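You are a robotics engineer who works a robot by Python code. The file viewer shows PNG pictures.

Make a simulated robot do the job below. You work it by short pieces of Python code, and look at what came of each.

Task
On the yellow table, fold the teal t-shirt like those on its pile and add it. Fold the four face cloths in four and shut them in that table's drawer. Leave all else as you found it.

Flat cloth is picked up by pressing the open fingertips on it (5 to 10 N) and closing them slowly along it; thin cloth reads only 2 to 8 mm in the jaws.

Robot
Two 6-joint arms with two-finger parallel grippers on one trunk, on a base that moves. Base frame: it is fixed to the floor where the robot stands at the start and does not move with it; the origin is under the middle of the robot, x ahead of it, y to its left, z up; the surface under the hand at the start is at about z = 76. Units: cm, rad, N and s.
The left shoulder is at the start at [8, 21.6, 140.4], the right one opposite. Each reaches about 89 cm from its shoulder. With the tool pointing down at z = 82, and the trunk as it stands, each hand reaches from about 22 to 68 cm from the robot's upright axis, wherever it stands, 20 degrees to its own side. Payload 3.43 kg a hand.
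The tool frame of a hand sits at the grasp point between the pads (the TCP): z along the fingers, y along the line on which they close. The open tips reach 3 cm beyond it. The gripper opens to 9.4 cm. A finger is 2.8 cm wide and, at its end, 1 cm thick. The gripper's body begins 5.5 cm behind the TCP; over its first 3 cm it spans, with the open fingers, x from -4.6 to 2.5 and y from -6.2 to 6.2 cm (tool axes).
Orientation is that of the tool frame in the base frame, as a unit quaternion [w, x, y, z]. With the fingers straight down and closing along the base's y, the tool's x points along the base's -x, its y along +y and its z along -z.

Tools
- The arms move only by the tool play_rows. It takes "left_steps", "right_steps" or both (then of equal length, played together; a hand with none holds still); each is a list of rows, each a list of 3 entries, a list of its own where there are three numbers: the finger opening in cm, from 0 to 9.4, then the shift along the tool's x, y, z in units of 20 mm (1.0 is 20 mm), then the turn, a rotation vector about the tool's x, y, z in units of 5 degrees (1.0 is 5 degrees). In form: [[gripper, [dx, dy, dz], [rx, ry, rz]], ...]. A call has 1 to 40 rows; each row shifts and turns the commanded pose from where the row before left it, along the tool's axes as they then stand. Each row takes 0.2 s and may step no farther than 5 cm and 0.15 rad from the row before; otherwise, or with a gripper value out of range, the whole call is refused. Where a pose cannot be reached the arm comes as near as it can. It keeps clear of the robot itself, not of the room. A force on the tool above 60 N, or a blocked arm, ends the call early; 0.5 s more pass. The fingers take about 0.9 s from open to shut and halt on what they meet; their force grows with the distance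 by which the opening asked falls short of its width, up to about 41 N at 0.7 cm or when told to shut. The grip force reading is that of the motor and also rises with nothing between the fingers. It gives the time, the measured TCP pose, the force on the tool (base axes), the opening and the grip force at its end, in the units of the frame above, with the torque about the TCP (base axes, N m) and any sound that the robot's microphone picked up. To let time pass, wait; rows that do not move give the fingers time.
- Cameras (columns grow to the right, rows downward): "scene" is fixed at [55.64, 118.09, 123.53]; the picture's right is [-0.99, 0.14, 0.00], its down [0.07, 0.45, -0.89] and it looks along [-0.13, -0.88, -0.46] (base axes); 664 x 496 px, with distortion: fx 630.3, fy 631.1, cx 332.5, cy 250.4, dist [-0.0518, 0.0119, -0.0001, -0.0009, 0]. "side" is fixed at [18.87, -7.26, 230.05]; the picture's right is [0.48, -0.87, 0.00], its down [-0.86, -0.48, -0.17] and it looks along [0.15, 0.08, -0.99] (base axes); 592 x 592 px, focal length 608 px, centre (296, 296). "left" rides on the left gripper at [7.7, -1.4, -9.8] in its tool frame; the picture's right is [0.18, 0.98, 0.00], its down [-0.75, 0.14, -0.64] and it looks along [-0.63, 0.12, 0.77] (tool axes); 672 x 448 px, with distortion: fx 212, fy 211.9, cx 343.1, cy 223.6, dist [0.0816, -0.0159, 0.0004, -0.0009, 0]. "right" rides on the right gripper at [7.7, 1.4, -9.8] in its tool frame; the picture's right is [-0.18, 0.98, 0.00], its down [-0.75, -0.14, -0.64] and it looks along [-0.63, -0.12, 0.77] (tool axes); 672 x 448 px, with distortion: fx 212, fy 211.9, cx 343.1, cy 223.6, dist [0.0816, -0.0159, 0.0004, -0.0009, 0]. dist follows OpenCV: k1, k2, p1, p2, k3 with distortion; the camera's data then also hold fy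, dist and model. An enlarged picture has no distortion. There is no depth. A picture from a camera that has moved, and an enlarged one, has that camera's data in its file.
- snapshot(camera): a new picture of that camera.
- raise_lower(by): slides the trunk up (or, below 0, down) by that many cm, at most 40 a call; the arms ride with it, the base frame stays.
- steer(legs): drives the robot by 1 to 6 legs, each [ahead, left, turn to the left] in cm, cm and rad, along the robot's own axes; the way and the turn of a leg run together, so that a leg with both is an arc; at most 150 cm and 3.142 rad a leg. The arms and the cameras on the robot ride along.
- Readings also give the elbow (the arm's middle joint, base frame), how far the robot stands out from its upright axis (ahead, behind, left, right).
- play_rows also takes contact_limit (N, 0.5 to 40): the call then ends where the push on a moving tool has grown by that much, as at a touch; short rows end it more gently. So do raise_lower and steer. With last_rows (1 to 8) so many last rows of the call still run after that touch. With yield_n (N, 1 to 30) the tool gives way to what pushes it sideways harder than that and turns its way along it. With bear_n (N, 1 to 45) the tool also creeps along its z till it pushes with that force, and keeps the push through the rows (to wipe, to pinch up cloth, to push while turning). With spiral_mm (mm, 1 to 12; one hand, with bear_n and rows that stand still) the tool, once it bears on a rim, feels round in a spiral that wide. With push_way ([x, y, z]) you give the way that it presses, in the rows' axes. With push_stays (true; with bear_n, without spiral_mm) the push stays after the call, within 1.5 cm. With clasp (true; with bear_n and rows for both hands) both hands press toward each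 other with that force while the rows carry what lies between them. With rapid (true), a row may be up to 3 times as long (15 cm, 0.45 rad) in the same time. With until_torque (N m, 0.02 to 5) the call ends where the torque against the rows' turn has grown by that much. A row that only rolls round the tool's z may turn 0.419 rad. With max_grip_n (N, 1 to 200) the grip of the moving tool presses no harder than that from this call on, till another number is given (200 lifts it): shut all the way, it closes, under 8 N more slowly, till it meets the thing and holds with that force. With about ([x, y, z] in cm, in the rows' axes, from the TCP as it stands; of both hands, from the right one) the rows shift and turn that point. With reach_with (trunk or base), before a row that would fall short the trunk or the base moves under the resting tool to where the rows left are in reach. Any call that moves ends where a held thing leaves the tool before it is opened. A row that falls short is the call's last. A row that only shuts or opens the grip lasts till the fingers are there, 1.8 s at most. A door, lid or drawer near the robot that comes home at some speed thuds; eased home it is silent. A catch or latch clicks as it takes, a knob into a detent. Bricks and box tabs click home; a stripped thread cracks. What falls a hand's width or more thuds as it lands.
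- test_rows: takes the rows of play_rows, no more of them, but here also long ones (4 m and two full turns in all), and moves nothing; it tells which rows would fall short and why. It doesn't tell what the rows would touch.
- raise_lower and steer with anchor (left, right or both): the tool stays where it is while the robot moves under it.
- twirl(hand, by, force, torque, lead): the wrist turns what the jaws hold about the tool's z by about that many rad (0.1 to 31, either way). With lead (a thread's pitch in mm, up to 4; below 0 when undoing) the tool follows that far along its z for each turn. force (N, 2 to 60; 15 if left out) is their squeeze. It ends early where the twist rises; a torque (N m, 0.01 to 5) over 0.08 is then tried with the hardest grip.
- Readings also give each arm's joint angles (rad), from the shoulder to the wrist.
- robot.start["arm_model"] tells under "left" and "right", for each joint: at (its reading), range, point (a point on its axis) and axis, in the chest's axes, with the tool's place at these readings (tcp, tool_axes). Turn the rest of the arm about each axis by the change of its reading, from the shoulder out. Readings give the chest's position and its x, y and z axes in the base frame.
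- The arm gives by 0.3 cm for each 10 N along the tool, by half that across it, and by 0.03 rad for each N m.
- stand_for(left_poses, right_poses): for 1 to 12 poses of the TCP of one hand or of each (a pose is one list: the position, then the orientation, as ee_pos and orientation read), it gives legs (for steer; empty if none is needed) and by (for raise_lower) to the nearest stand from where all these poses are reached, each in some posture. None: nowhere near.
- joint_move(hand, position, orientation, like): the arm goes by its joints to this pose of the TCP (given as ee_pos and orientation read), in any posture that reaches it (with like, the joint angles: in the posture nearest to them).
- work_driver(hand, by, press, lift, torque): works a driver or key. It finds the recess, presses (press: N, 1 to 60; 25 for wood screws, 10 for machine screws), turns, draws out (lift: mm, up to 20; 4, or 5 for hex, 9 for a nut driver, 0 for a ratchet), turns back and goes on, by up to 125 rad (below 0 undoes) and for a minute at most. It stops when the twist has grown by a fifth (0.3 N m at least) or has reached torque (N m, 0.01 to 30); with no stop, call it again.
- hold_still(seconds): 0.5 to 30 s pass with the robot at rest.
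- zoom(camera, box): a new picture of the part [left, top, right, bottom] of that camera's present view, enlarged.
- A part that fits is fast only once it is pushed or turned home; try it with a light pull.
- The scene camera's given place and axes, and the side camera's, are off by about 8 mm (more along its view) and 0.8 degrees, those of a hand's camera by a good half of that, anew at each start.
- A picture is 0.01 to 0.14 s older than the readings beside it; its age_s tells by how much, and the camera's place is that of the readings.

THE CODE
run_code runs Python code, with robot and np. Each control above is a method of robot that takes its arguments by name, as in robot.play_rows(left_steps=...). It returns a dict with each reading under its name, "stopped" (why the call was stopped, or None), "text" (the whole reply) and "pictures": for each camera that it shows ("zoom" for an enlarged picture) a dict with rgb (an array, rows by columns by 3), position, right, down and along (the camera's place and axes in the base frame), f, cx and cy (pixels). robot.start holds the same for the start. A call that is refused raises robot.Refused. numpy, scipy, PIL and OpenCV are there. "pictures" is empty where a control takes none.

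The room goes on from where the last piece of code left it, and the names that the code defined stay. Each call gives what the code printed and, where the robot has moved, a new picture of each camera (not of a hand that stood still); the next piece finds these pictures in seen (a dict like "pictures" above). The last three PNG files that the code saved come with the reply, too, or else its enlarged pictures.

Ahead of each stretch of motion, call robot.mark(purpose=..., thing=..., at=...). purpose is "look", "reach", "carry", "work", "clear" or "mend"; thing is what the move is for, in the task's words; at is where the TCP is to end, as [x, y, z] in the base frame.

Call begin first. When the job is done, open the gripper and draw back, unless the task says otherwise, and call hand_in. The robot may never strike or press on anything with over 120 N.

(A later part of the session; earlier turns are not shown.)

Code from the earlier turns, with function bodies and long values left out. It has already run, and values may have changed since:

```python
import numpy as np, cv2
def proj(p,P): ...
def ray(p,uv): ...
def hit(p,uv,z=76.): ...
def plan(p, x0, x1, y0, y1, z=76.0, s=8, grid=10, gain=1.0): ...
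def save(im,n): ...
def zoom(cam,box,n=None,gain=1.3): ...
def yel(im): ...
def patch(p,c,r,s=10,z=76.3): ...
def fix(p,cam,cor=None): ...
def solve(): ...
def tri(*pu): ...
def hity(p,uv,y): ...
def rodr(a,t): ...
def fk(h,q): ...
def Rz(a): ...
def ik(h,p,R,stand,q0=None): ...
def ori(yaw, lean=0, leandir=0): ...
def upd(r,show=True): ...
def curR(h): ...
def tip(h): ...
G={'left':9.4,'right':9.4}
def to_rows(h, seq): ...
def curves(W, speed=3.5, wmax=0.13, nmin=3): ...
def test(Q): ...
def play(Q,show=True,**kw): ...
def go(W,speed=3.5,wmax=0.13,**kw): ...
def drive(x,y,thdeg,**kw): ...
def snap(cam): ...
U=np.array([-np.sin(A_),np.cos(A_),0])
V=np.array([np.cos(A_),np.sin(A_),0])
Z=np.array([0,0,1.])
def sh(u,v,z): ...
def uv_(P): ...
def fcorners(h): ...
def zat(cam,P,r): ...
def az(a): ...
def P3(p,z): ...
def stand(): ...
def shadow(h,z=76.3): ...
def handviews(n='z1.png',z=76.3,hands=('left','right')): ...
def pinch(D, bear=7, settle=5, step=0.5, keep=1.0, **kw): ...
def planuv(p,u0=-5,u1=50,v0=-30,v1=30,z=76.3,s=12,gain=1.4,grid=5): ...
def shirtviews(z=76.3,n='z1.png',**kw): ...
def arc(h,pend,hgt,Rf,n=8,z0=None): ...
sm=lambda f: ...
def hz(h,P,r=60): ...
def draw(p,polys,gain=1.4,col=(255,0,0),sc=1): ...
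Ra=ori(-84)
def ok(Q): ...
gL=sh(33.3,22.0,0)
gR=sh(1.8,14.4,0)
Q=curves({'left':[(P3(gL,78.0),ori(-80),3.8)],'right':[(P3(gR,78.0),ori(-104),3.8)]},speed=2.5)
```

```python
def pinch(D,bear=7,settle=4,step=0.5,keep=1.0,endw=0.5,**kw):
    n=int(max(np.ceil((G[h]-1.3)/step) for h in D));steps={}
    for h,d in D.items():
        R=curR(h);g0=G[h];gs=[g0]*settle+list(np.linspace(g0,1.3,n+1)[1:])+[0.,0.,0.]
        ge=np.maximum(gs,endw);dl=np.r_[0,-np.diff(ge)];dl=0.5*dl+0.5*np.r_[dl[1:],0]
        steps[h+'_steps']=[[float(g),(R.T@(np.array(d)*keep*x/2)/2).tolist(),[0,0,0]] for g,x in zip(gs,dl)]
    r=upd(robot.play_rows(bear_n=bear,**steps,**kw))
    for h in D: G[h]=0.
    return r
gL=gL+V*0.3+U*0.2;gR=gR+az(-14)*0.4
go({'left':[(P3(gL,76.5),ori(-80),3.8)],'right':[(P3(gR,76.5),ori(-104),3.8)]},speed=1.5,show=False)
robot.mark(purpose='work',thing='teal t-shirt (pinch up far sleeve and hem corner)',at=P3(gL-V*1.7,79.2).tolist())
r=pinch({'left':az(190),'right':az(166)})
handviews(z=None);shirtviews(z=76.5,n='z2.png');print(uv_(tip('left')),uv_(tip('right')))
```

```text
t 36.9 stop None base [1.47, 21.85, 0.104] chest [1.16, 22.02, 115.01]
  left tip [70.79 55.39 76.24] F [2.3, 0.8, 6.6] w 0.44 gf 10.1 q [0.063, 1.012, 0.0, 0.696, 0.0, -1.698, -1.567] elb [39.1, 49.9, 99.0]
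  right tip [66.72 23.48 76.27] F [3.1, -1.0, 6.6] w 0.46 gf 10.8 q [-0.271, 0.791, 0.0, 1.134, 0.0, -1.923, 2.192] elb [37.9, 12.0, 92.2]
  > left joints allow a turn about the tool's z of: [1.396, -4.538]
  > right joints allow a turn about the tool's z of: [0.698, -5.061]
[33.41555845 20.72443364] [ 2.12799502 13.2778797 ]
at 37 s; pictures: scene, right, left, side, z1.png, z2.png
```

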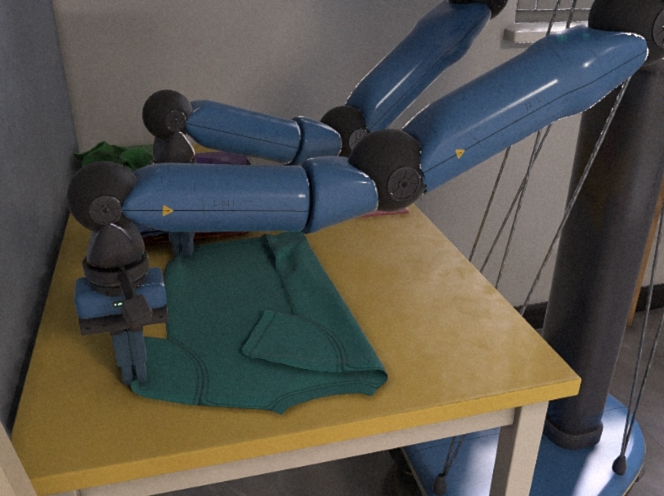

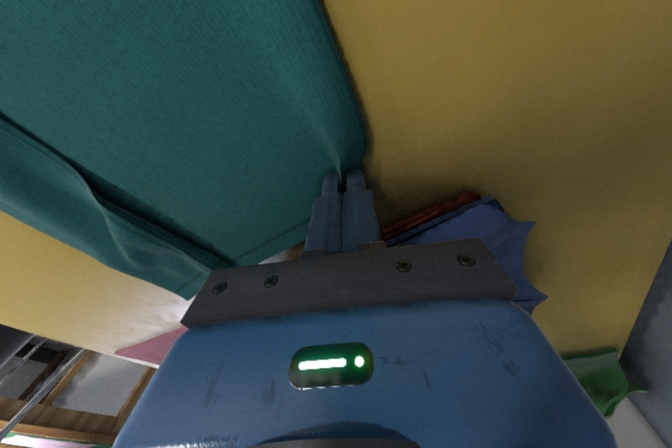

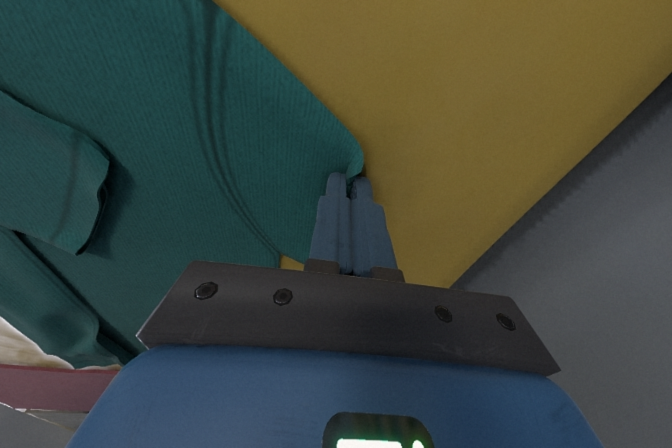

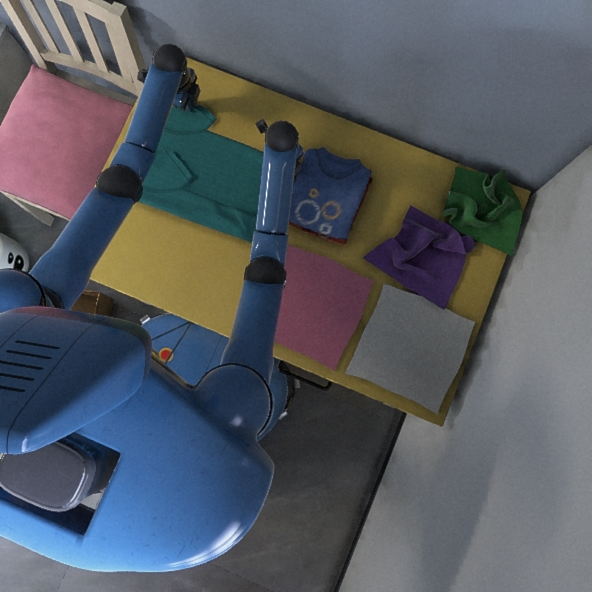

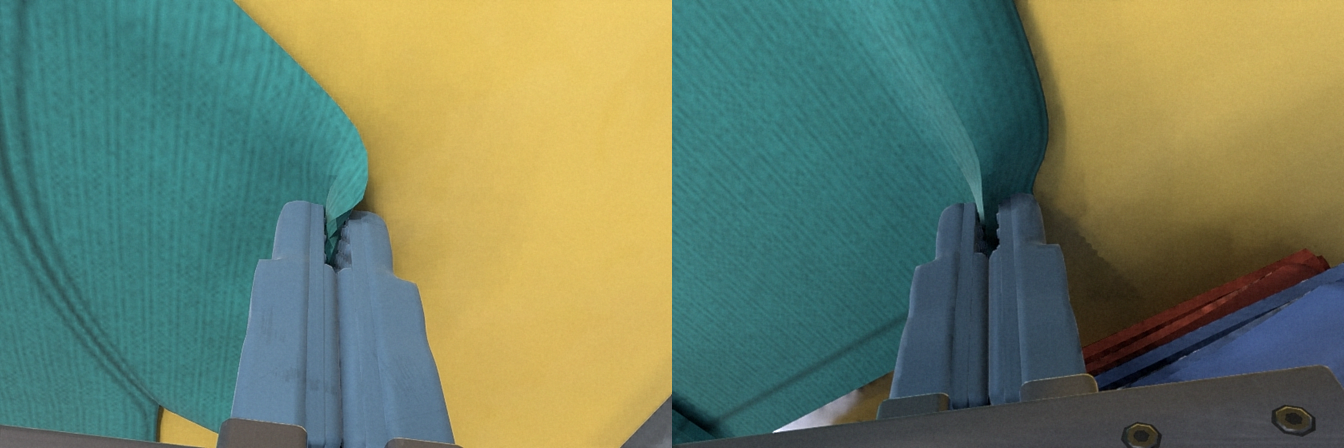

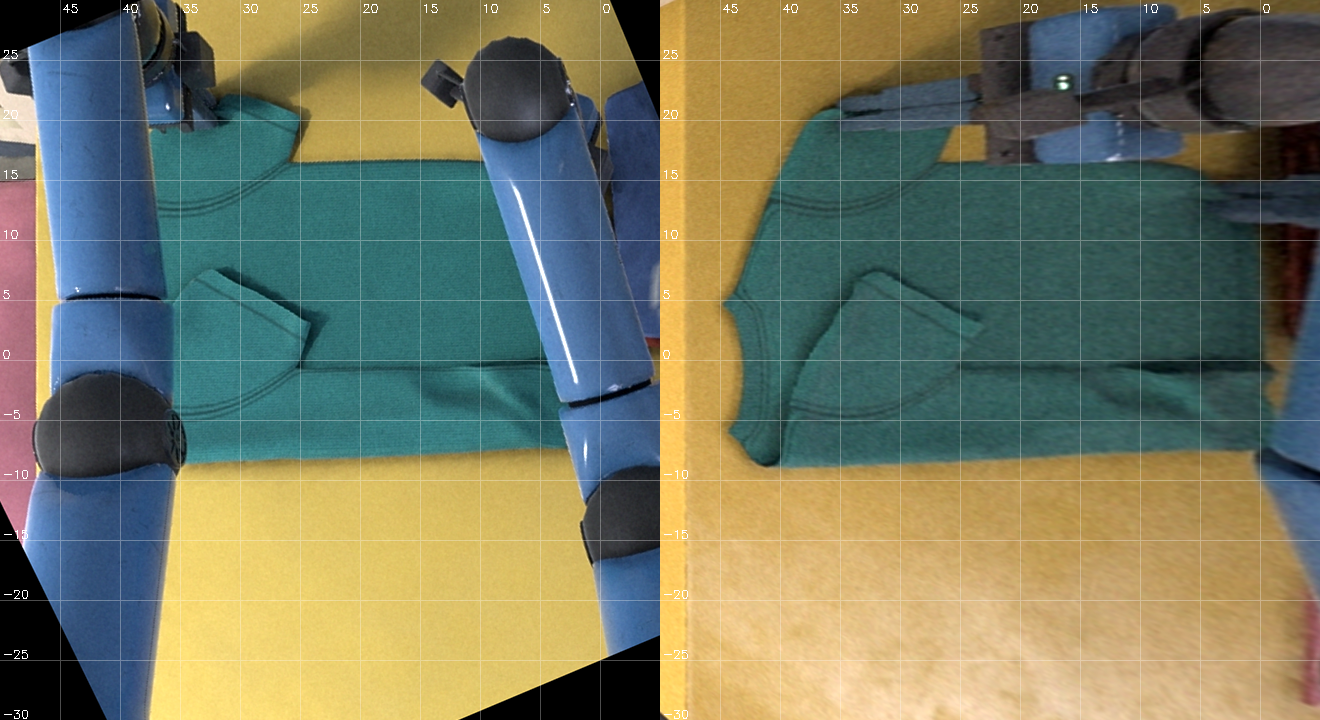

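```python
eL=sh(33.1,-0.6,78.1);eR=sh(2.1,8.6,77.7)
aL=arc('left',eL,8.6,lambda f:ori(-80-8*f,16*np.sin(np.pi*f)**0.8 if f<1 else 0,6),n=9)
aR=arc('right',eR,2.6,lambda f:ori(-104+38*sm(f),9*np.sin(np.pi*f) if f<1 else 0,6),n=9)
robot.mark(purpose='work',thing='teal t-shirt (fold the far side in)',at=(eL+3*Z).tolist())
play(ok(curves({'left':aL[:4],'right':aR[:4]},speed=2.2)),show=False)
upd(robot.raise_lower(by=17,anchor='both'))
play(ok(curves({'left':aL[4:],'right':aR[4:]},speed=2.2)))
shirtviews(z=76.8);handviews('z2.png',z=None)
save(draw(zat('scene',sh(22,0,77),110),[]),'z3.png')
```

```text
9 rows: left hand would fall short: row 7, 8, 9 (row 7: joint 5 at its end (1 is at the shoulder); short by 1.1 cm and 0.0 rad; the last pose is in reach with the trunk moved by 5.0 cm; with reach_with the robot looks for a place from which the rows are in reach)
Traceback (most recent call last):
  File "code25", line 6, in <module>
    play(ok(curves({'left':aL[:4],'right':aR[:4]},speed=2.2)),show=False)
         ~~^^^^^^^^^^^^^^^^^^^^^^^^^^^^^^^^^^^^^^^^^^^^^^^^^^
  File "code23", line 3, in ok
    r=test(Q);assert 'every row is in reach' in r['text'];return Q
                     ^^^^^^^^^^^^^^^^^^^^^^^^^^^^^^^^^^^^
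AssertionError
at 37 s; pictures: scene, side
```

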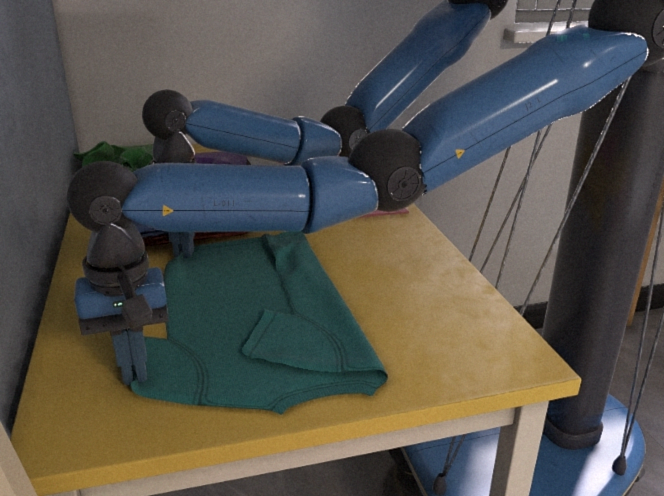

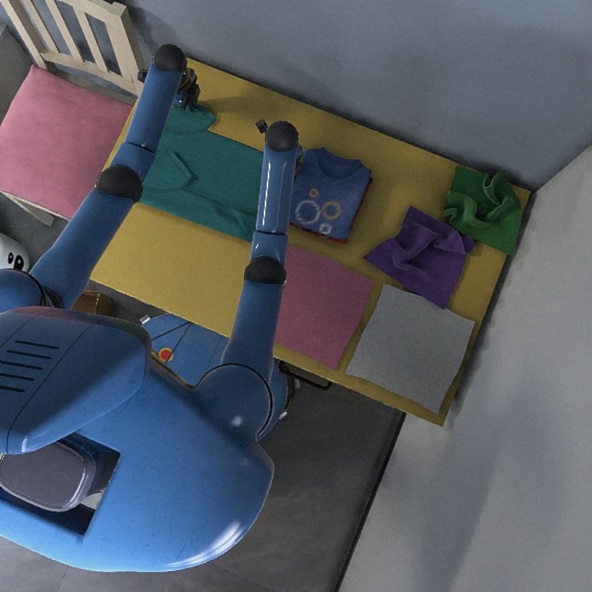

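```python
def ok(Q):
    n=len(next(iter(Q.values())));st=int(np.ceil(n/40))
    r=robot.test_rows(**{h+'_steps':to_rows(h,q[::-1][::st][::-1]) for h,q in Q.items()})
    if 'every row is in reach' not in r['text']: raise RuntimeError(r['text'])
    return Q
play(ok(curves({'left':aL[:2],'right':aR[:2]},speed=2.2)),show=False)
upd(robot.raise_lower(by=18,anchor='both'))
play(ok(curves({'left':aL[2:],'right':aR[2:]},speed=2.2)))
shirtviews(z=76.8);handviews('z2.png',z=None)
save(draw(zat('scene',sh(22,0,77),110),[]),'z3.png')
```

```text
t 42.0 stop None base [1.46, 21.85, 0.104] chest [1.27, 22.06, 132.87]
  left tip [68.29 55.1  81.49] F [-0.2, -0.4, -0.9] w 0.44 gf 8.7 q [0.073, 0.702, 0.0, 0.894, 0.021, -1.41, -1.611] elb [32.6, 49.1, 107.6]
  right tip [66.13 23.49 77.65] F [1.0, -0.7, 1.6] w 0.46 gf 10.8 q [-0.288, 0.665, 0.0, 0.846, -0.035, -1.422, 2.131] elb [34.8, 11.3, 106.7]
t 45.2 stop None base [1.46, 21.85, 0.104] chest [1.26, 22.06, 132.86]
  left tip [49.57 52.87 78.12] F [-1.3, -0.6, 1.6] w 0.44 gf 8.9 q [0.087, 0.227, 0.0, 1.562, -0.002, -1.791, -1.735] elb [18.4, 46.6, 98.4]
  right tip [62.02 22.93 77.78] F [0.3, -0.7, 1.0] w 0.44 gf 9.8 q [-0.29, 0.581, 0.0, 1.002, 0.007, -1.581, 1.548] elb [32.7, 10.4, 104.6]
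  > left joints allow a turn about the tool's z of: [1.222, -4.712]
  > right joints allow a turn about the tool's z of: [1.396, -4.538]
at 45 s; pictures: scene, right, left, side, z1.png, z2.png, z3.png
```

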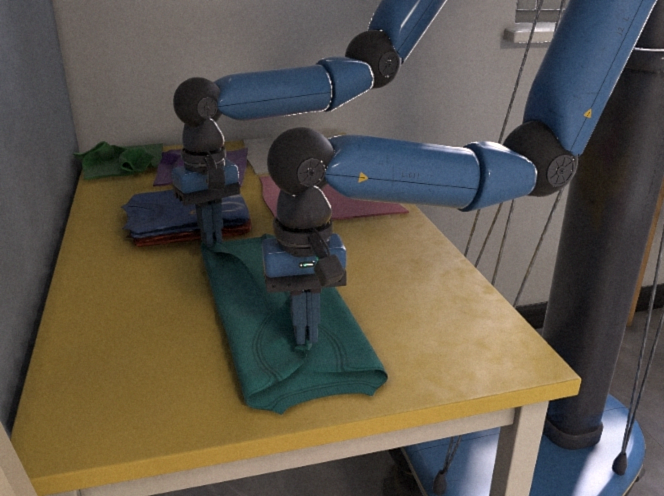

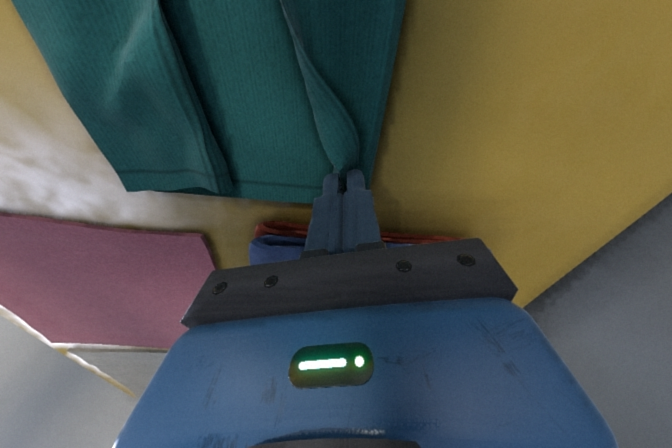

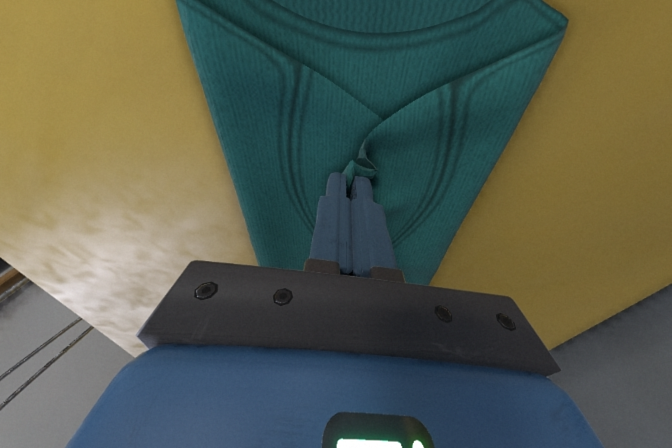

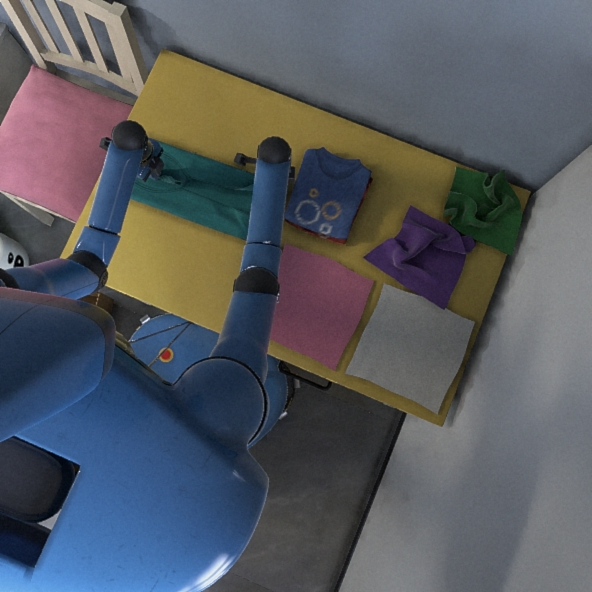

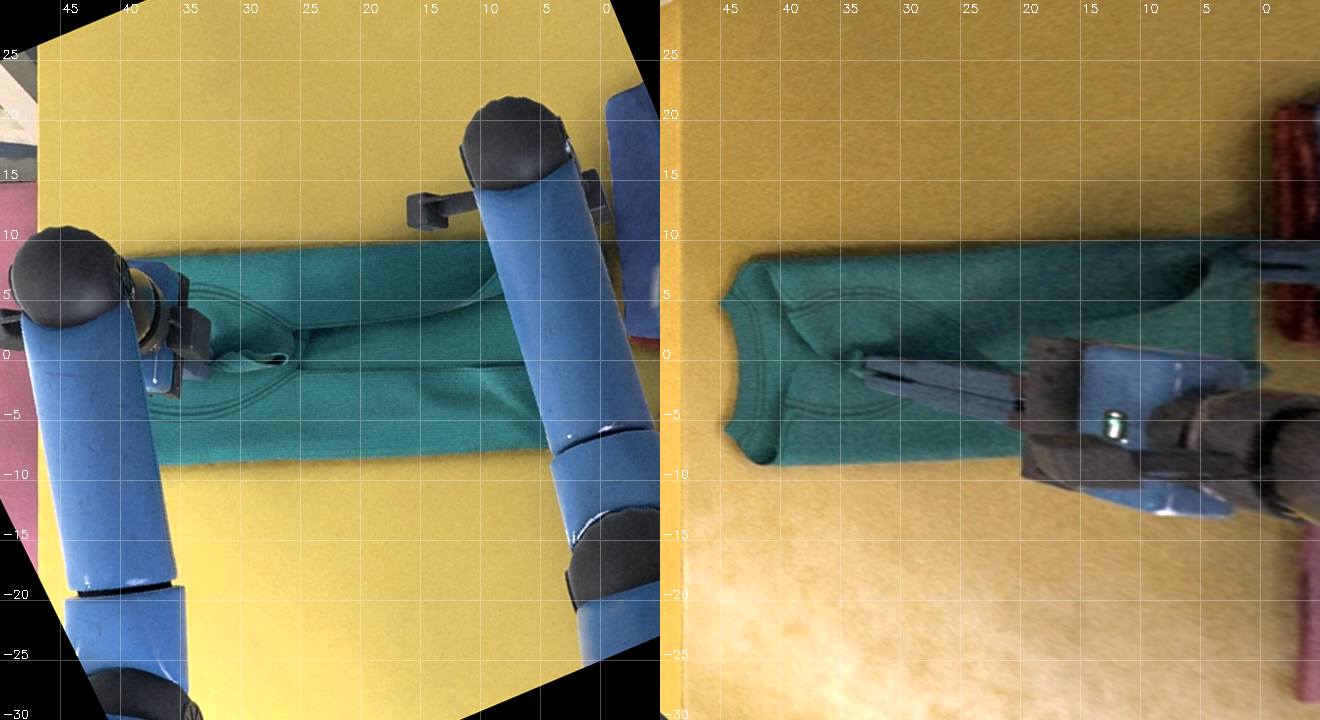

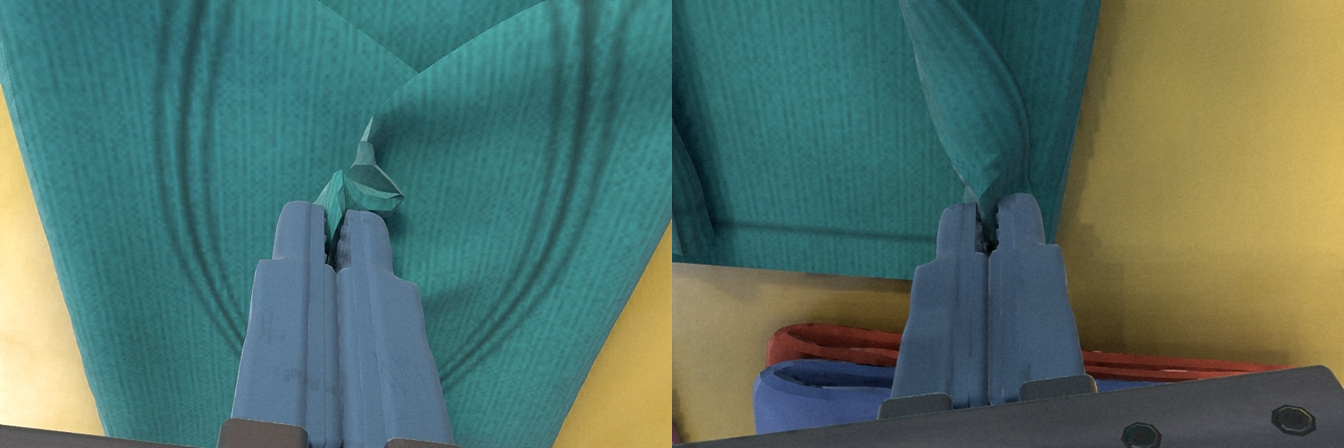

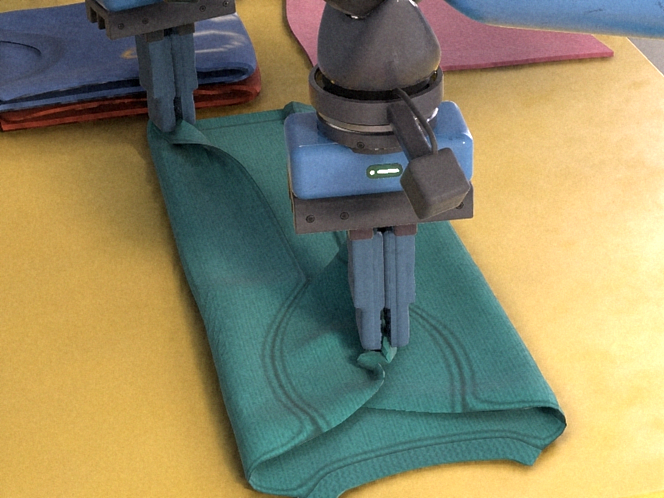

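```python
tl,tr=tip('left'),tip('right');Rl,Rr=curR('left'),curR('right')
robot.mark(purpose='clear',thing='teal t-shirt (far side)',at=(tl-V*2+3*Z).tolist())
Q=curves({'left':[(tl-V*1.9+Z*.25,ori(-88,6,182),4.6)],'right':[(tr-az(24)*1.9+Z*.3,ori(-66,4,204),4.6)]},speed=0.55)
play(ok(Q))
handviews('z2.png',z=None)
save(np.hstack([draw(zat('scene',tip(h),35),[],gain=1.7) for h in('left','right')]),'z3.png')
```

```text
t 46.9 stop None base [1.46, 21.85, 0.104] chest [1.28, 22.07, 132.85]
  left tip [47.71 52.68 78.36] F [-0.5, -0.8, -0.1] w 4.64 gf 0.0 q [0.082, 0.241, 0.0, 1.546, -0.019, -1.888, -1.726] elb [18.9, 46.7, 98.6]
  right tip [60.37 22.2  78.12] F [1.4, -0.4, 0.8] w 4.64 gf 0.1 q [-0.295, 0.576, 0.0, 1.021, -0.005, -1.667, 1.557] elb [32.5, 10.4, 104.5]
  > left joints allow a turn about the tool's z of: [1.222, -4.712]
  > right joints allow a turn about the tool's z of: [1.396, -4.538]
at 47 s; pictures: scene, right, left, side, z2.png, z3.png
```

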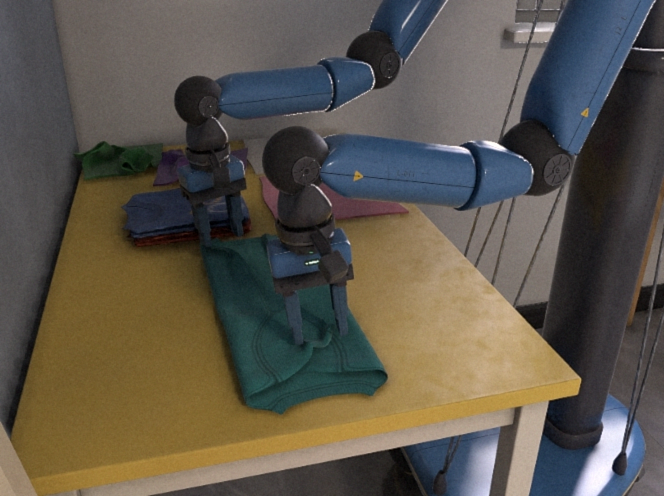

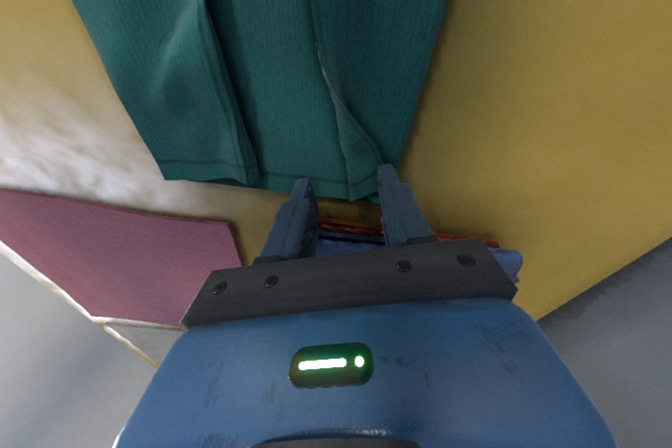

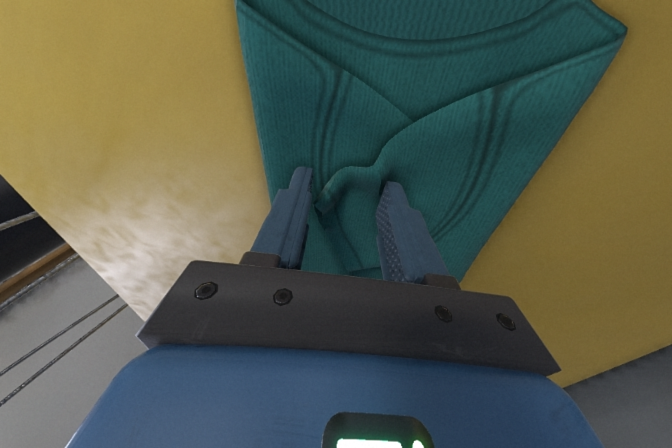

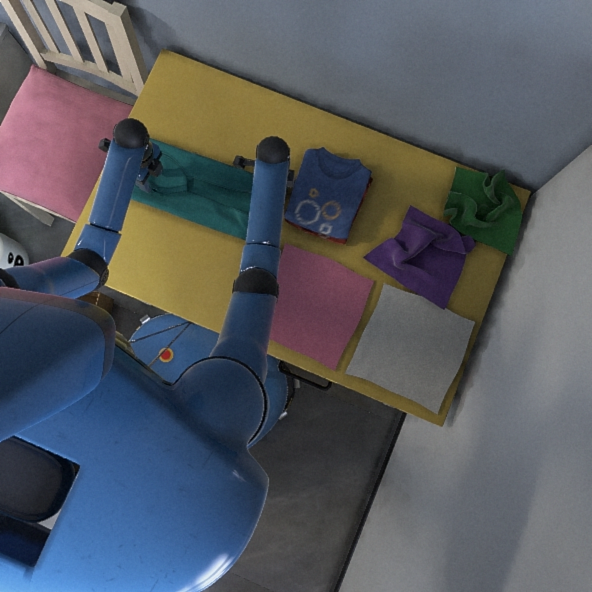

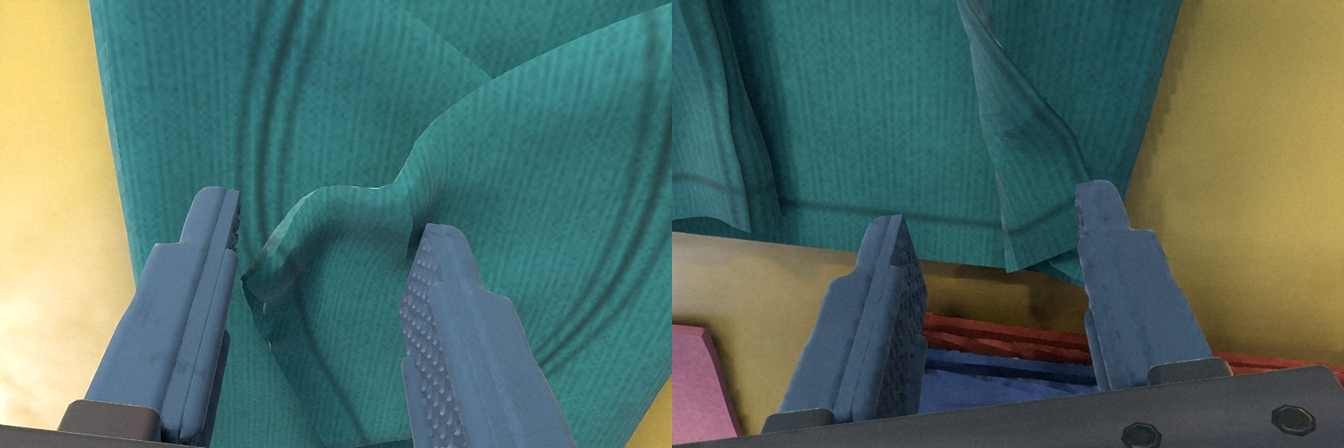

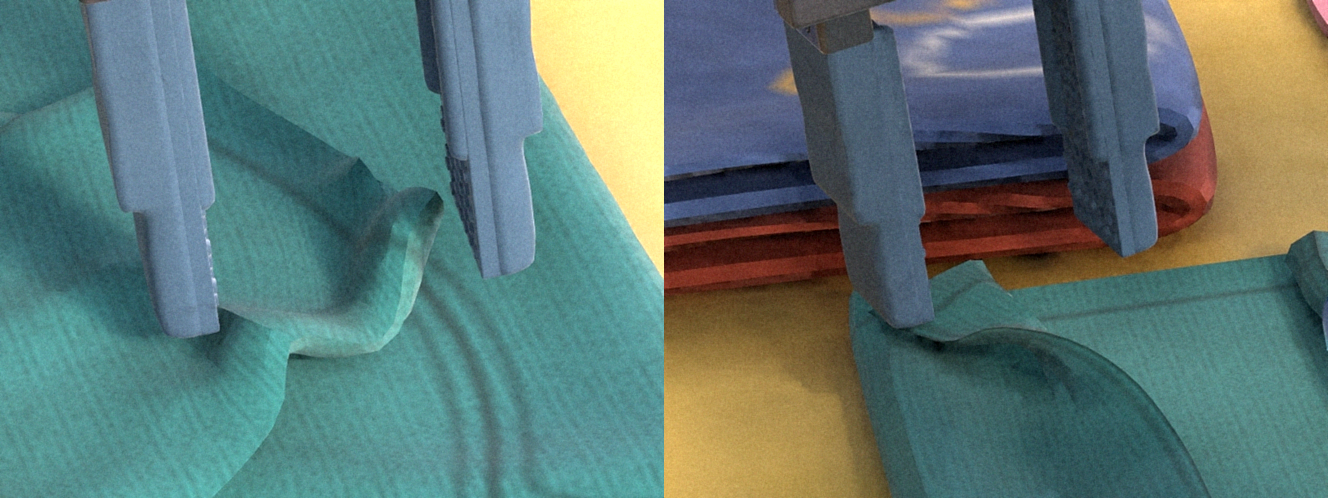

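```python
tl,tr=tip('left'),tip('right');Rl,Rr=curR('left'),curR('right')
robot.mark(purpose='work',thing='teal t-shirt (stroke the tips over)',at=(tl-V*6+3*Z).tolist())
Q=curves({'left':[(tl-V*2.5-Z*.3,Rl,4.6),(tl-V*6-Z*.3,Rl,4.6)],'right':[(tr-az(20)*2-Z*.1,Rr,4.6),(tr-az(20)*4.5-Z*.15,Rr,4.6)]},speed=1.0)
play(ok(Q))
handviews('z2.png',z=None)
save(draw(zat('scene',sh(22,0,77),110),[]),'z3.png');shirtviews(z=76.8)
```

```text
t 49.2 stop None base [1.46, 21.85, 0.104] chest [1.27, 22.06, 132.86]
  left tip [41.73 52.01 78.09] F [0.2, 1.0, -0.6] w 4.64 gf 0.2 q [0.096, 0.075, 0.0, 1.752, -0.021, -1.929, -1.74] elb [13.1, 45.6, 97.0]
  right tip [56.12 20.67 77.94] F [1.3, -0.5, 0.5] w 4.64 gf 0.1 q [-0.3, 0.421, 0.0, 1.269, -0.003, -1.759, 1.562] elb [28.2, 8.7, 101.3]
  > left joints allow a turn about the tool's z of: [1.222, -4.712]
  > right joints allow a turn about the tool's z of: [1.396, -4.538]
at 49 s; pictures: scene, right, left, side, z2.png, z3.png, z1.png
```

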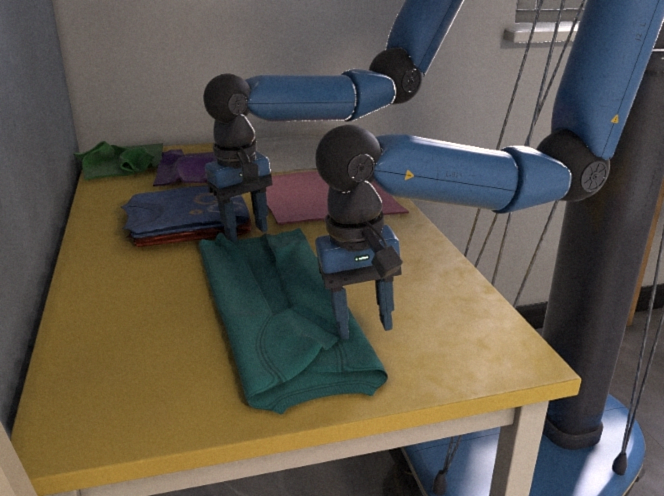

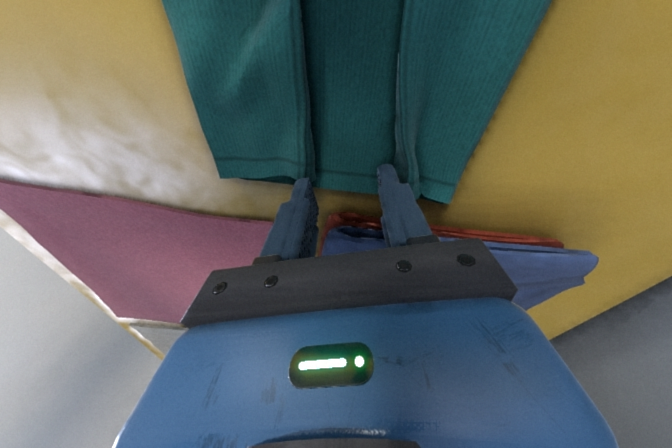

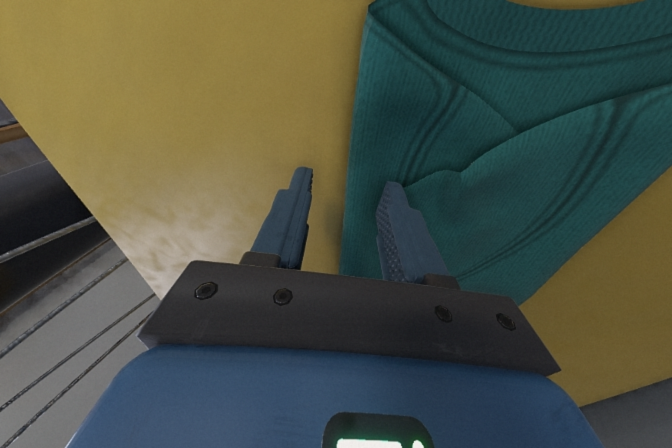

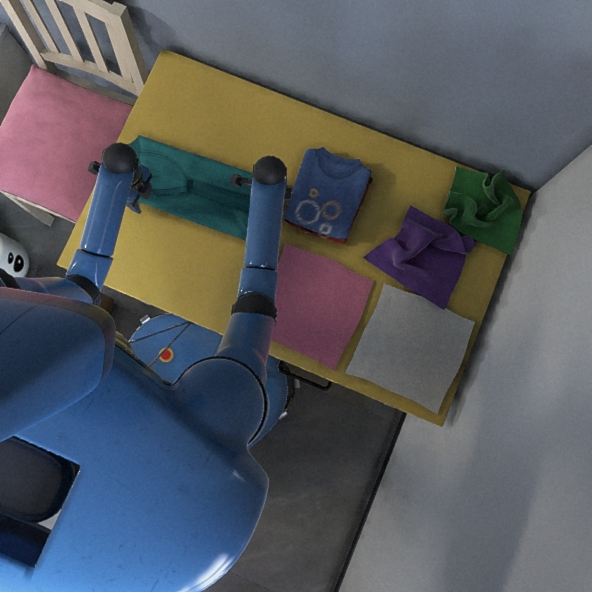

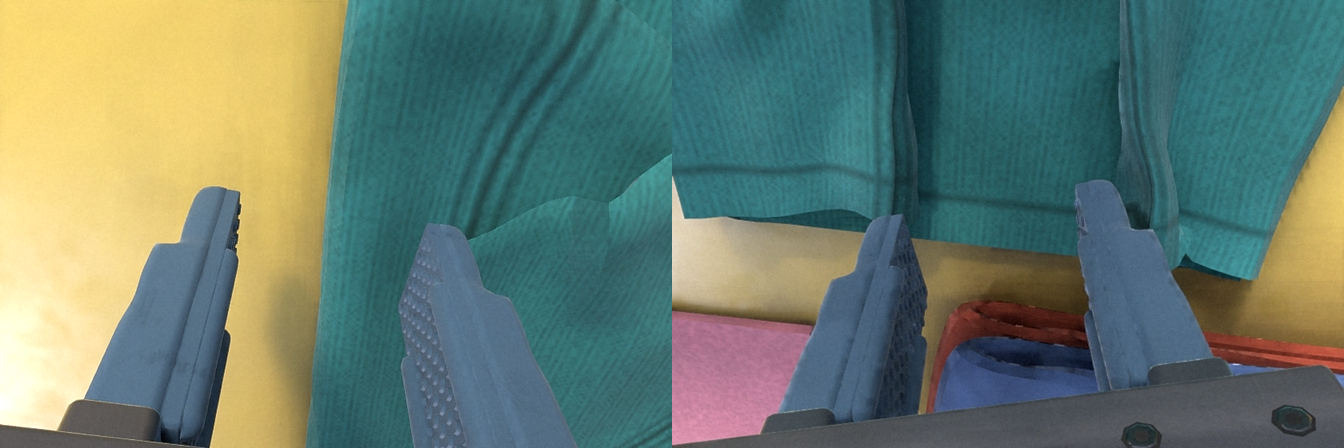

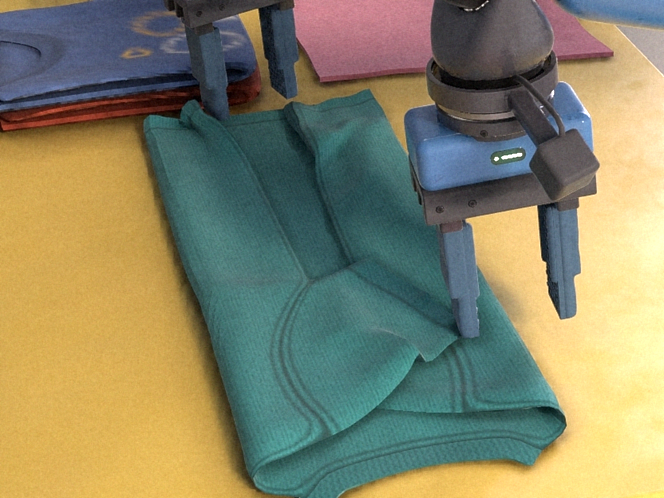

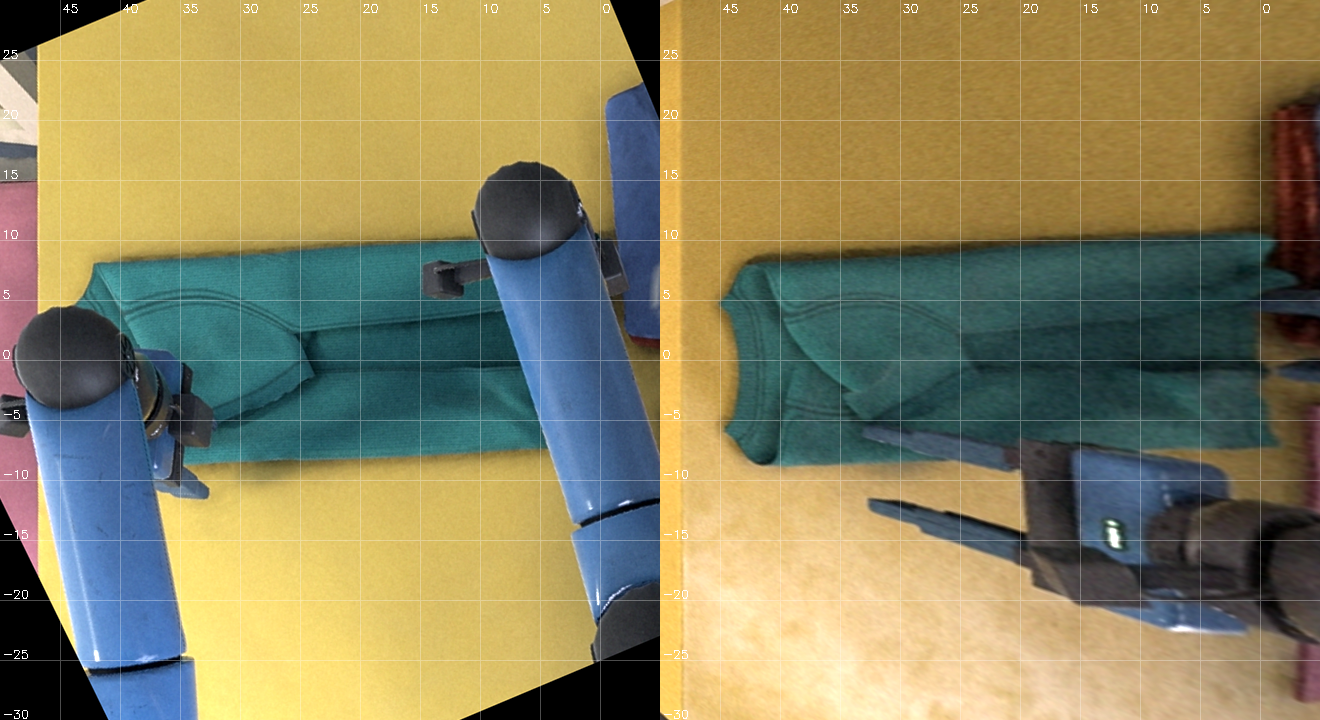

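```python
def ika(h,t,R,st):
    # closed form, elbow down; returns ok margin, shoulder, elbow, wrist, wrist bend
    bx,by,th,cz=st;sg=1 if h=='left' else -1
    s=np.array([bx,by,cz])+Rz(th)@np.array([7.97,sg*21.56,0]);w=np.array(t)-23.5*R[:,2]
    d=w-s;r=np.hypot(d[0],d[1]);L=np.linalg.norm(d);a,b=36.43,31.97
    Lc=min(L,a+b-1e-3);al=np.arccos((a*a+Lc*Lc-b*b)/(2*a*Lc));sl=np.arctan2(-d[2],r)+al
    e=s+a*np.array([np.cos(sl)*d[0]/r,np.cos(sl)*d[1]/r,-np.sin(sl)])
    f=(w-e)/np.linalg.norm(w-e);bend=np.arccos(np.clip(f@R[:,2],-1,1))
    return L,bend,s,e,w
def spheres(h,t,R,st,g=4):
    L,bend,s,e,w=ika(h,t,R,st);t=np.array(t);out=[]
    for k in np.linspace(0.3,1,5): out.append((*(s+(e-s)*k),5.0))
    for k in np.linspace(0.1,1,12): out.append((*(e+(w-e)*k),4.7 if k<0.3 else 3.9))
    for z in(-20,-17,-14.5): out.append((*(t+R[:,2]*z),3.9))
    for y in(-3.8,0,3.8): out.append((*(t+R@np.array([0,y,-10.8])),3.2))
    out.append((*(t+R@np.array([-2.8,0,-11.5])),2.8))
    out.append((*(t+R@np.array([8.3,-1.4 if h=='left' else 1.4,-13.6])),2.8))
    for sg in(-1,1):
        for z in(-1.5,-4,-6.5): out.append((*(t+R@np.array([0,sg*(g/2+.6),z])),1.6))
    return np.array(out),L,bend
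def clear(tl,Rl,tr,Rr,st):
    A,La,ba=spheres('left',tl,Rl,st);B,Lb,bb=spheres('right',tr,Rr,st)
    D=np.linalg.norm(A[:,None,:3]-B[None,:,:3],axis=-1)-A[:,None,3]-B[None,:,3]
    return D.min(),La,ba,Lb,bb
def lean2(yaw,lx,ly):  # fingers point by lx deg toward +v and ly deg toward +u
    return ori(yaw,np.hypot(lx,ly),6.13+np.degrees(np.arctan2(ly,lx)))
import itertools
for st in [(1.3,22,0.104,133),(1.3,22,0.104,128),(0.5,26,0.104,130),(0.5,26,0.104,126)]:
    print(st)
    for name,l,r_,rng in [('start',sh(2.8,8.3,76.5),sh(2.8,-5.3,76.5),([-10,0,10],[0],[0,10,20],[0,4])),('top',sh(23,7.5,93),sh(19,-6,92),([0,10,20],[-30,-15],[0,15,30],[0,15,25])),('end',sh(38.4,6.8,78.5),sh(38.4,-6.8,78.5),([-10,0,10],[-40,-30,-20],[0,15,30],[0,10,20]))]:
        res=[]
        for a,b,c,d in itertools.product(*rng):
            for yl in(8,-22,188):
                m,La,ba,Lb,bb=clear(l,lean2(yl,a,b),r_,lean2(8,c,d),st)
                if max(La,Lb)<67.8 and max(ba,bb)<1.99: res.append((round(m,1),yl,a,b,c,d))
        print(' ',name,[tuple(map(float,x)) for x in sorted(res)[::-1][:7]])
```

```text
(1.3, 22, 0.104, 133)
  start [(5.5, 188.0, 0.0, 0.0, 20.0, 4.0), (4.3, 188.0, 0.0, 0.0, 20.0, 0.0), (2.9, 188.0, 0.0, 0.0, 10.0, 4.0), (2.7, 188.0, 10.0, 0.0, 20.0, 4.0), (2.3, -22.0, 0.0, 0.0, 20.0, 4.0), (2.0, -22.0, 0.0, 0.0, 20.0, 0.0), (1.7, 188.0, 0.0, 0.0, 10.0, 0.0)]
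  top [(8.9, 188.0, 0.0, -30.0, 0.0, 25.0), (8.7, 188.0, 10.0, -30.0, 15.0, 25.0), (8.5, -22.0, 10.0, -30.0, 15.0, 25.0), (8.4, 188.0, 20.0, -30.0, 30.0, 25.0), (8.2, 188.0, 20.0, -30.0, 15.0, 25.0), (8.0, -22.0, 20.0, -30.0, 30.0, 25.0), (7.9, 188.0, 0.0, -30.0, 15.0, 25.0)]
  end [(7.0, 188.0, 0.0, -40.0, 0.0, 20.0), (6.2, -22.0, 0.0, -40.0, 0.0, 20.0), (5.7, 188.0, 10.0, -40.0, 0.0, 20.0), (5.5, 188.0, 0.0, -40.0, 30.0, 20.0), (5.5, 8.0, 0.0, -40.0, 30.0, 20.0), (5.5, -22.0, 0.0, -40.0, 30.0, 20.0), (5.4, 188.0, 0.0, -40.0, 15.0, 20.0)]
(1.3, 22, 0.104, 128)
  start [(3.9, 188.0, 0.0, 0.0, 20.0, 4.0), (2.5, 188.0, 0.0, 0.0, 20.0, 0.0), (2.3, -22.0, 0.0, 0.0, 20.0, 4.0), (2.2, 188.0, 10.0, 0.0, 20.0, 4.0), (2.0, -22.0, 0.0, 0.0, 20.0, 0.0), (1.9, 188.0, 0.0, 0.0, 10.0, 4.0), (1.5, 8.0, 0.0, 0.0, 20.0, 0.0)]
  top [(8.2, 188.0, 20.0, -30.0, 15.0, 25.0), (8.2, 188.0, 10.0, -30.0, 15.0, 25.0), (8.2, -22.0, 10.0, -30.0, 15.0, 25.0), (7.9, 188.0, 20.0, -30.0, 30.0, 25.0), (7.9, -22.0, 20.0, -30.0, 30.0, 25.0), (7.4, 188.0, 10.0, -30.0, 0.0, 25.0), (7.2, 188.0, 10.0, -30.0, 30.0, 25.0)]
  end [(6.0, 188.0, -10.0, -40.0, 0.0, 20.0), (6.0, -22.0, -10.0, -40.0, 0.0, 20.0), (5.3, 8.0, -10.0, -40.0, 0.0, 20.0), (4.8, 188.0, -10.0, -40.0, 30.0, 20.0), (4.8, 8.0, -10.0, -40.0, 30.0, 20.0), (4.8, -22.0, -10.0, -40.0, 30.0, 20.0), (4.3, 188.0, -10.0, -40.0, 15.0, 20.0)]
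(0.5, 26, 0.104, 130)
  start [(6.3, 188.0, 0.0, 0.0, 20.0, 4.0), (5.2, 188.0, 0.0, 0.0, 20.0, 0.0), (3.6, 188.0, 0.0, 0.0, 10.0, 4.0), (3.3, 188.0, 10.0, 0.0, 20.0, 4.0), (2.5, 188.0, 0.0, 0.0, 10.0, 0.0), (2.3, -22.0, 0.0, 0.0, 20.0, 4.0), (2.1, 188.0, 10.0, 0.0, 20.0, 0.0)]
  top [(9.6, 188.0, 10.0, -30.0, 15.0, 25.0), (9.2, 188.0, 0.0, -30.0, 0.0, 25.0), (9.1, 188.0, 10.0, -30.0, 30.0, 25.0), (9.1, 188.0, 0.0, -30.0, 15.0, 25.0), (9.1, -22.0, 10.0, -30.0, 30.0, 25.0), (9.1, -22.0, 0.0, -30.0, 15.0, 25.0), (8.9, 188.0, 20.0, -30.0, 30.0, 25.0)]
  end [(7.6, 188.0, -10.0, -40.0, 0.0, 20.0), (7.6, -22.0, -10.0, -40.0, 0.0, 20.0), (6.8, 188.0, -10.0, -40.0, 30.0, 20.0), (6.8, 8.0, -10.0, -40.0, 30.0, 20.0), (6.8, -22.0, -10.0, -40.0, 30.0, 20.0), (6.5, 188.0, -10.0, -40.0, 15.0, 20.0), (6.5, 8.0, -10.0, -40.0, 15.0, 20.0)]
(0.5, 26, 0.104, 126)
  start [(5.0, 188.0, 0.0, 0.0, 20.0, 4.0), (3.7, 188.0, 0.0, 0.0, 20.0, 0.0), (3.0, 188.0, 10.0, 0.0, 20.0, 4.0), (2.8, 188.0, 0.0, 0.0, 10.0, 4.0), (2.3, -22.0, 0.0, 0.0, 20.0, 4.0), (2.0, -22.0, 0.0, 0.0, 20.0, 0.0), (1.6, 188.0, 10.0, 0.0, 20.0, 0.0)]
  top [(9.3, 188.0, 10.0, -30.0, 15.0, 25.0), (8.9, 188.0, 20.0, -30.0, 30.0, 25.0), (8.8, 188.0, 10.0, -30.0, 30.0, 25.0), (8.8, -22.0, 10.0, -30.0, 30.0, 25.0), (8.5, -22.0, 10.0, -30.0, 15.0, 25.0), (8.2, 188.0, 20.0, -30.0, 15.0, 25.0), (8.0, -22.0, 20.0, -30.0, 30.0, 25.0)]
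  end [(5.2, 188.0, -10.0, -40.0, 0.0, 20.0), (5.2, 8.0, -10.0, -40.0, 0.0, 20.0), (5.2, -22.0, -10.0, -40.0, 0.0, 20.0), (4.8, 188.0, -10.0, -40.0, 15.0, 20.0), (4.8, 8.0, -10.0, -40.0, 15.0, 20.0), (4.8, -22.0, -10.0, -40.0, 15.0, 20.0), (3.6, 188.0, 0.0, -40.0, 15.0, 20.0)]
at 49 s; pictures: none, as the robot has not moved
```

```python
def minclear(Q):
    st=stand();n=len(next(iter(Q.values())));out=[]
    for i in range(n):
        l=Q['left'][i] if 'left' in Q else (tip('left'),curR('left'));r=Q['right'][i] if 'right' in Q else (tip('right'),curR('right'))
        out.append(clear(l[0],l[1],r[0],r[1],st)[0])
    return np.round(out,1)
def halfpath(pl,pr,el,er,H=15.5,n=10):
    L=[];R_=[]
    for i in range(n+1):
        f=i/n;ph=np.pi*f;s=(1-np.cos(ph))/2
        a=pl+(el-pl)*s+Z*H*np.sin(ph);b=pr+(er-pr)*s+Z*H*np.sin(ph)
        I=lambda ys:float(np.interp(f,[0,.25,.5,.75,1],ys))
        L.append((a,lean2(I([-170,-168,-165,-160,-155]),I([0,8,12,5,0]),I([0,-14,-27,-33,-35])),0.))
        R_.append((b,lean2(8,I([12,17,20,15,8]),I([3,14,22,22,18])),0.))
    return L,R_
L,R_=halfpath(sh(4.6,8.4,76.5),sh(4.4,-4.7,76.5),sh(38.6,7.0,78.8),sh(38.2,-6.1,78.8))
st=stand();ql=np.array([-.4,.6,1.0,0,-1.5,-2.6]);qr=None
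for l,r in zip(L,R_):
    ql,el_,_=ik('left',l[0]-3*l[1][:,2],l[1],st,ql);qr,er_,_=ik('right',r[0]-3*r[1][:,2],r[1],st,qr)
    print(np.round(clear(l[0],l[1],r[0],r[1],st),2),ql.round(2),round(el_,1),qr.round(2),round(er_,1))
```

```text
[ 2.3  66.51  1.31 50.94  1.44] [-0.44  0.73  0.69  0.   -1.42 -2.63] 0.0 [-0.46  0.08  1.68 -0.05 -1.55  0.42] 0.0
[ 4.08 62.09  1.47 47.19  1.52] [-0.4   0.59  1.09  0.07 -1.59 -2.66] 0.0 [-0.45  0.07  1.84  0.01 -1.63  0.42] 0.0
[ 4.93 57.65  1.58 44.47  1.57] [-0.32  0.51  1.36  0.15 -1.69 -2.69] 0.0 [-0.48  0.08  1.95  0.06 -1.69  0.46] 0.0
[ 4.46 54.    1.66 43.17  1.61] [-0.22  0.46  1.54  0.25 -1.77 -2.73] 0.0 [-0.54  0.13  2.    0.08 -1.72  0.53] 0.0
[ 4.11 51.66  1.72 43.44  1.6 ] [-0.08  0.42  1.65  0.37 -1.83 -2.78] 0.0 [-0.63  0.19  1.99  0.07 -1.72  0.62] 0.0
[ 4.08 50.8   1.76 45.02  1.54] [ 0.07  0.4   1.69  0.5  -1.86 -2.85] 0.0 [-0.71  0.25  1.93  0.06 -1.66  0.7 ] 0.0
[ 3.1  52.59  1.82 48.67  1.51] [ 0.19  0.44  1.61  0.57 -1.92 -2.9 ] 0.0 [-0.8   0.34  1.78  0.04 -1.63  0.77] 0.0
[ 2.   55.51  1.84 52.83  1.43] [ 0.3   0.48  1.47  0.61 -1.94 -2.98] 0.0 [-0.85  0.42  1.6   0.04 -1.55  0.83] 0.0
[ 1.68 58.9   1.81 57.22  1.33] [ 0.36  0.51  1.34  0.61 -1.92 -3.  ] 1.6 [-0.89  0.5   1.38  0.05 -1.44  0.86] 0.0
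[ 3.75 62.33  1.73 61.48  1.21] [ 0.38  0.52  1.21  0.58 -1.86 -3.  ] 3.5 [-0.91  0.58  1.13  0.06 -1.32  0.88] 0.0
[ 4.41 65.77  1.59 65.09  1.06] [ 0.38  0.54  1.05  0.55 -1.76 -3.  ] 5.0 [-0.92  0.66  0.84  0.09 -1.17  0.86] 0.0
at 49 s; pictures: none, as the robot has not moved
```

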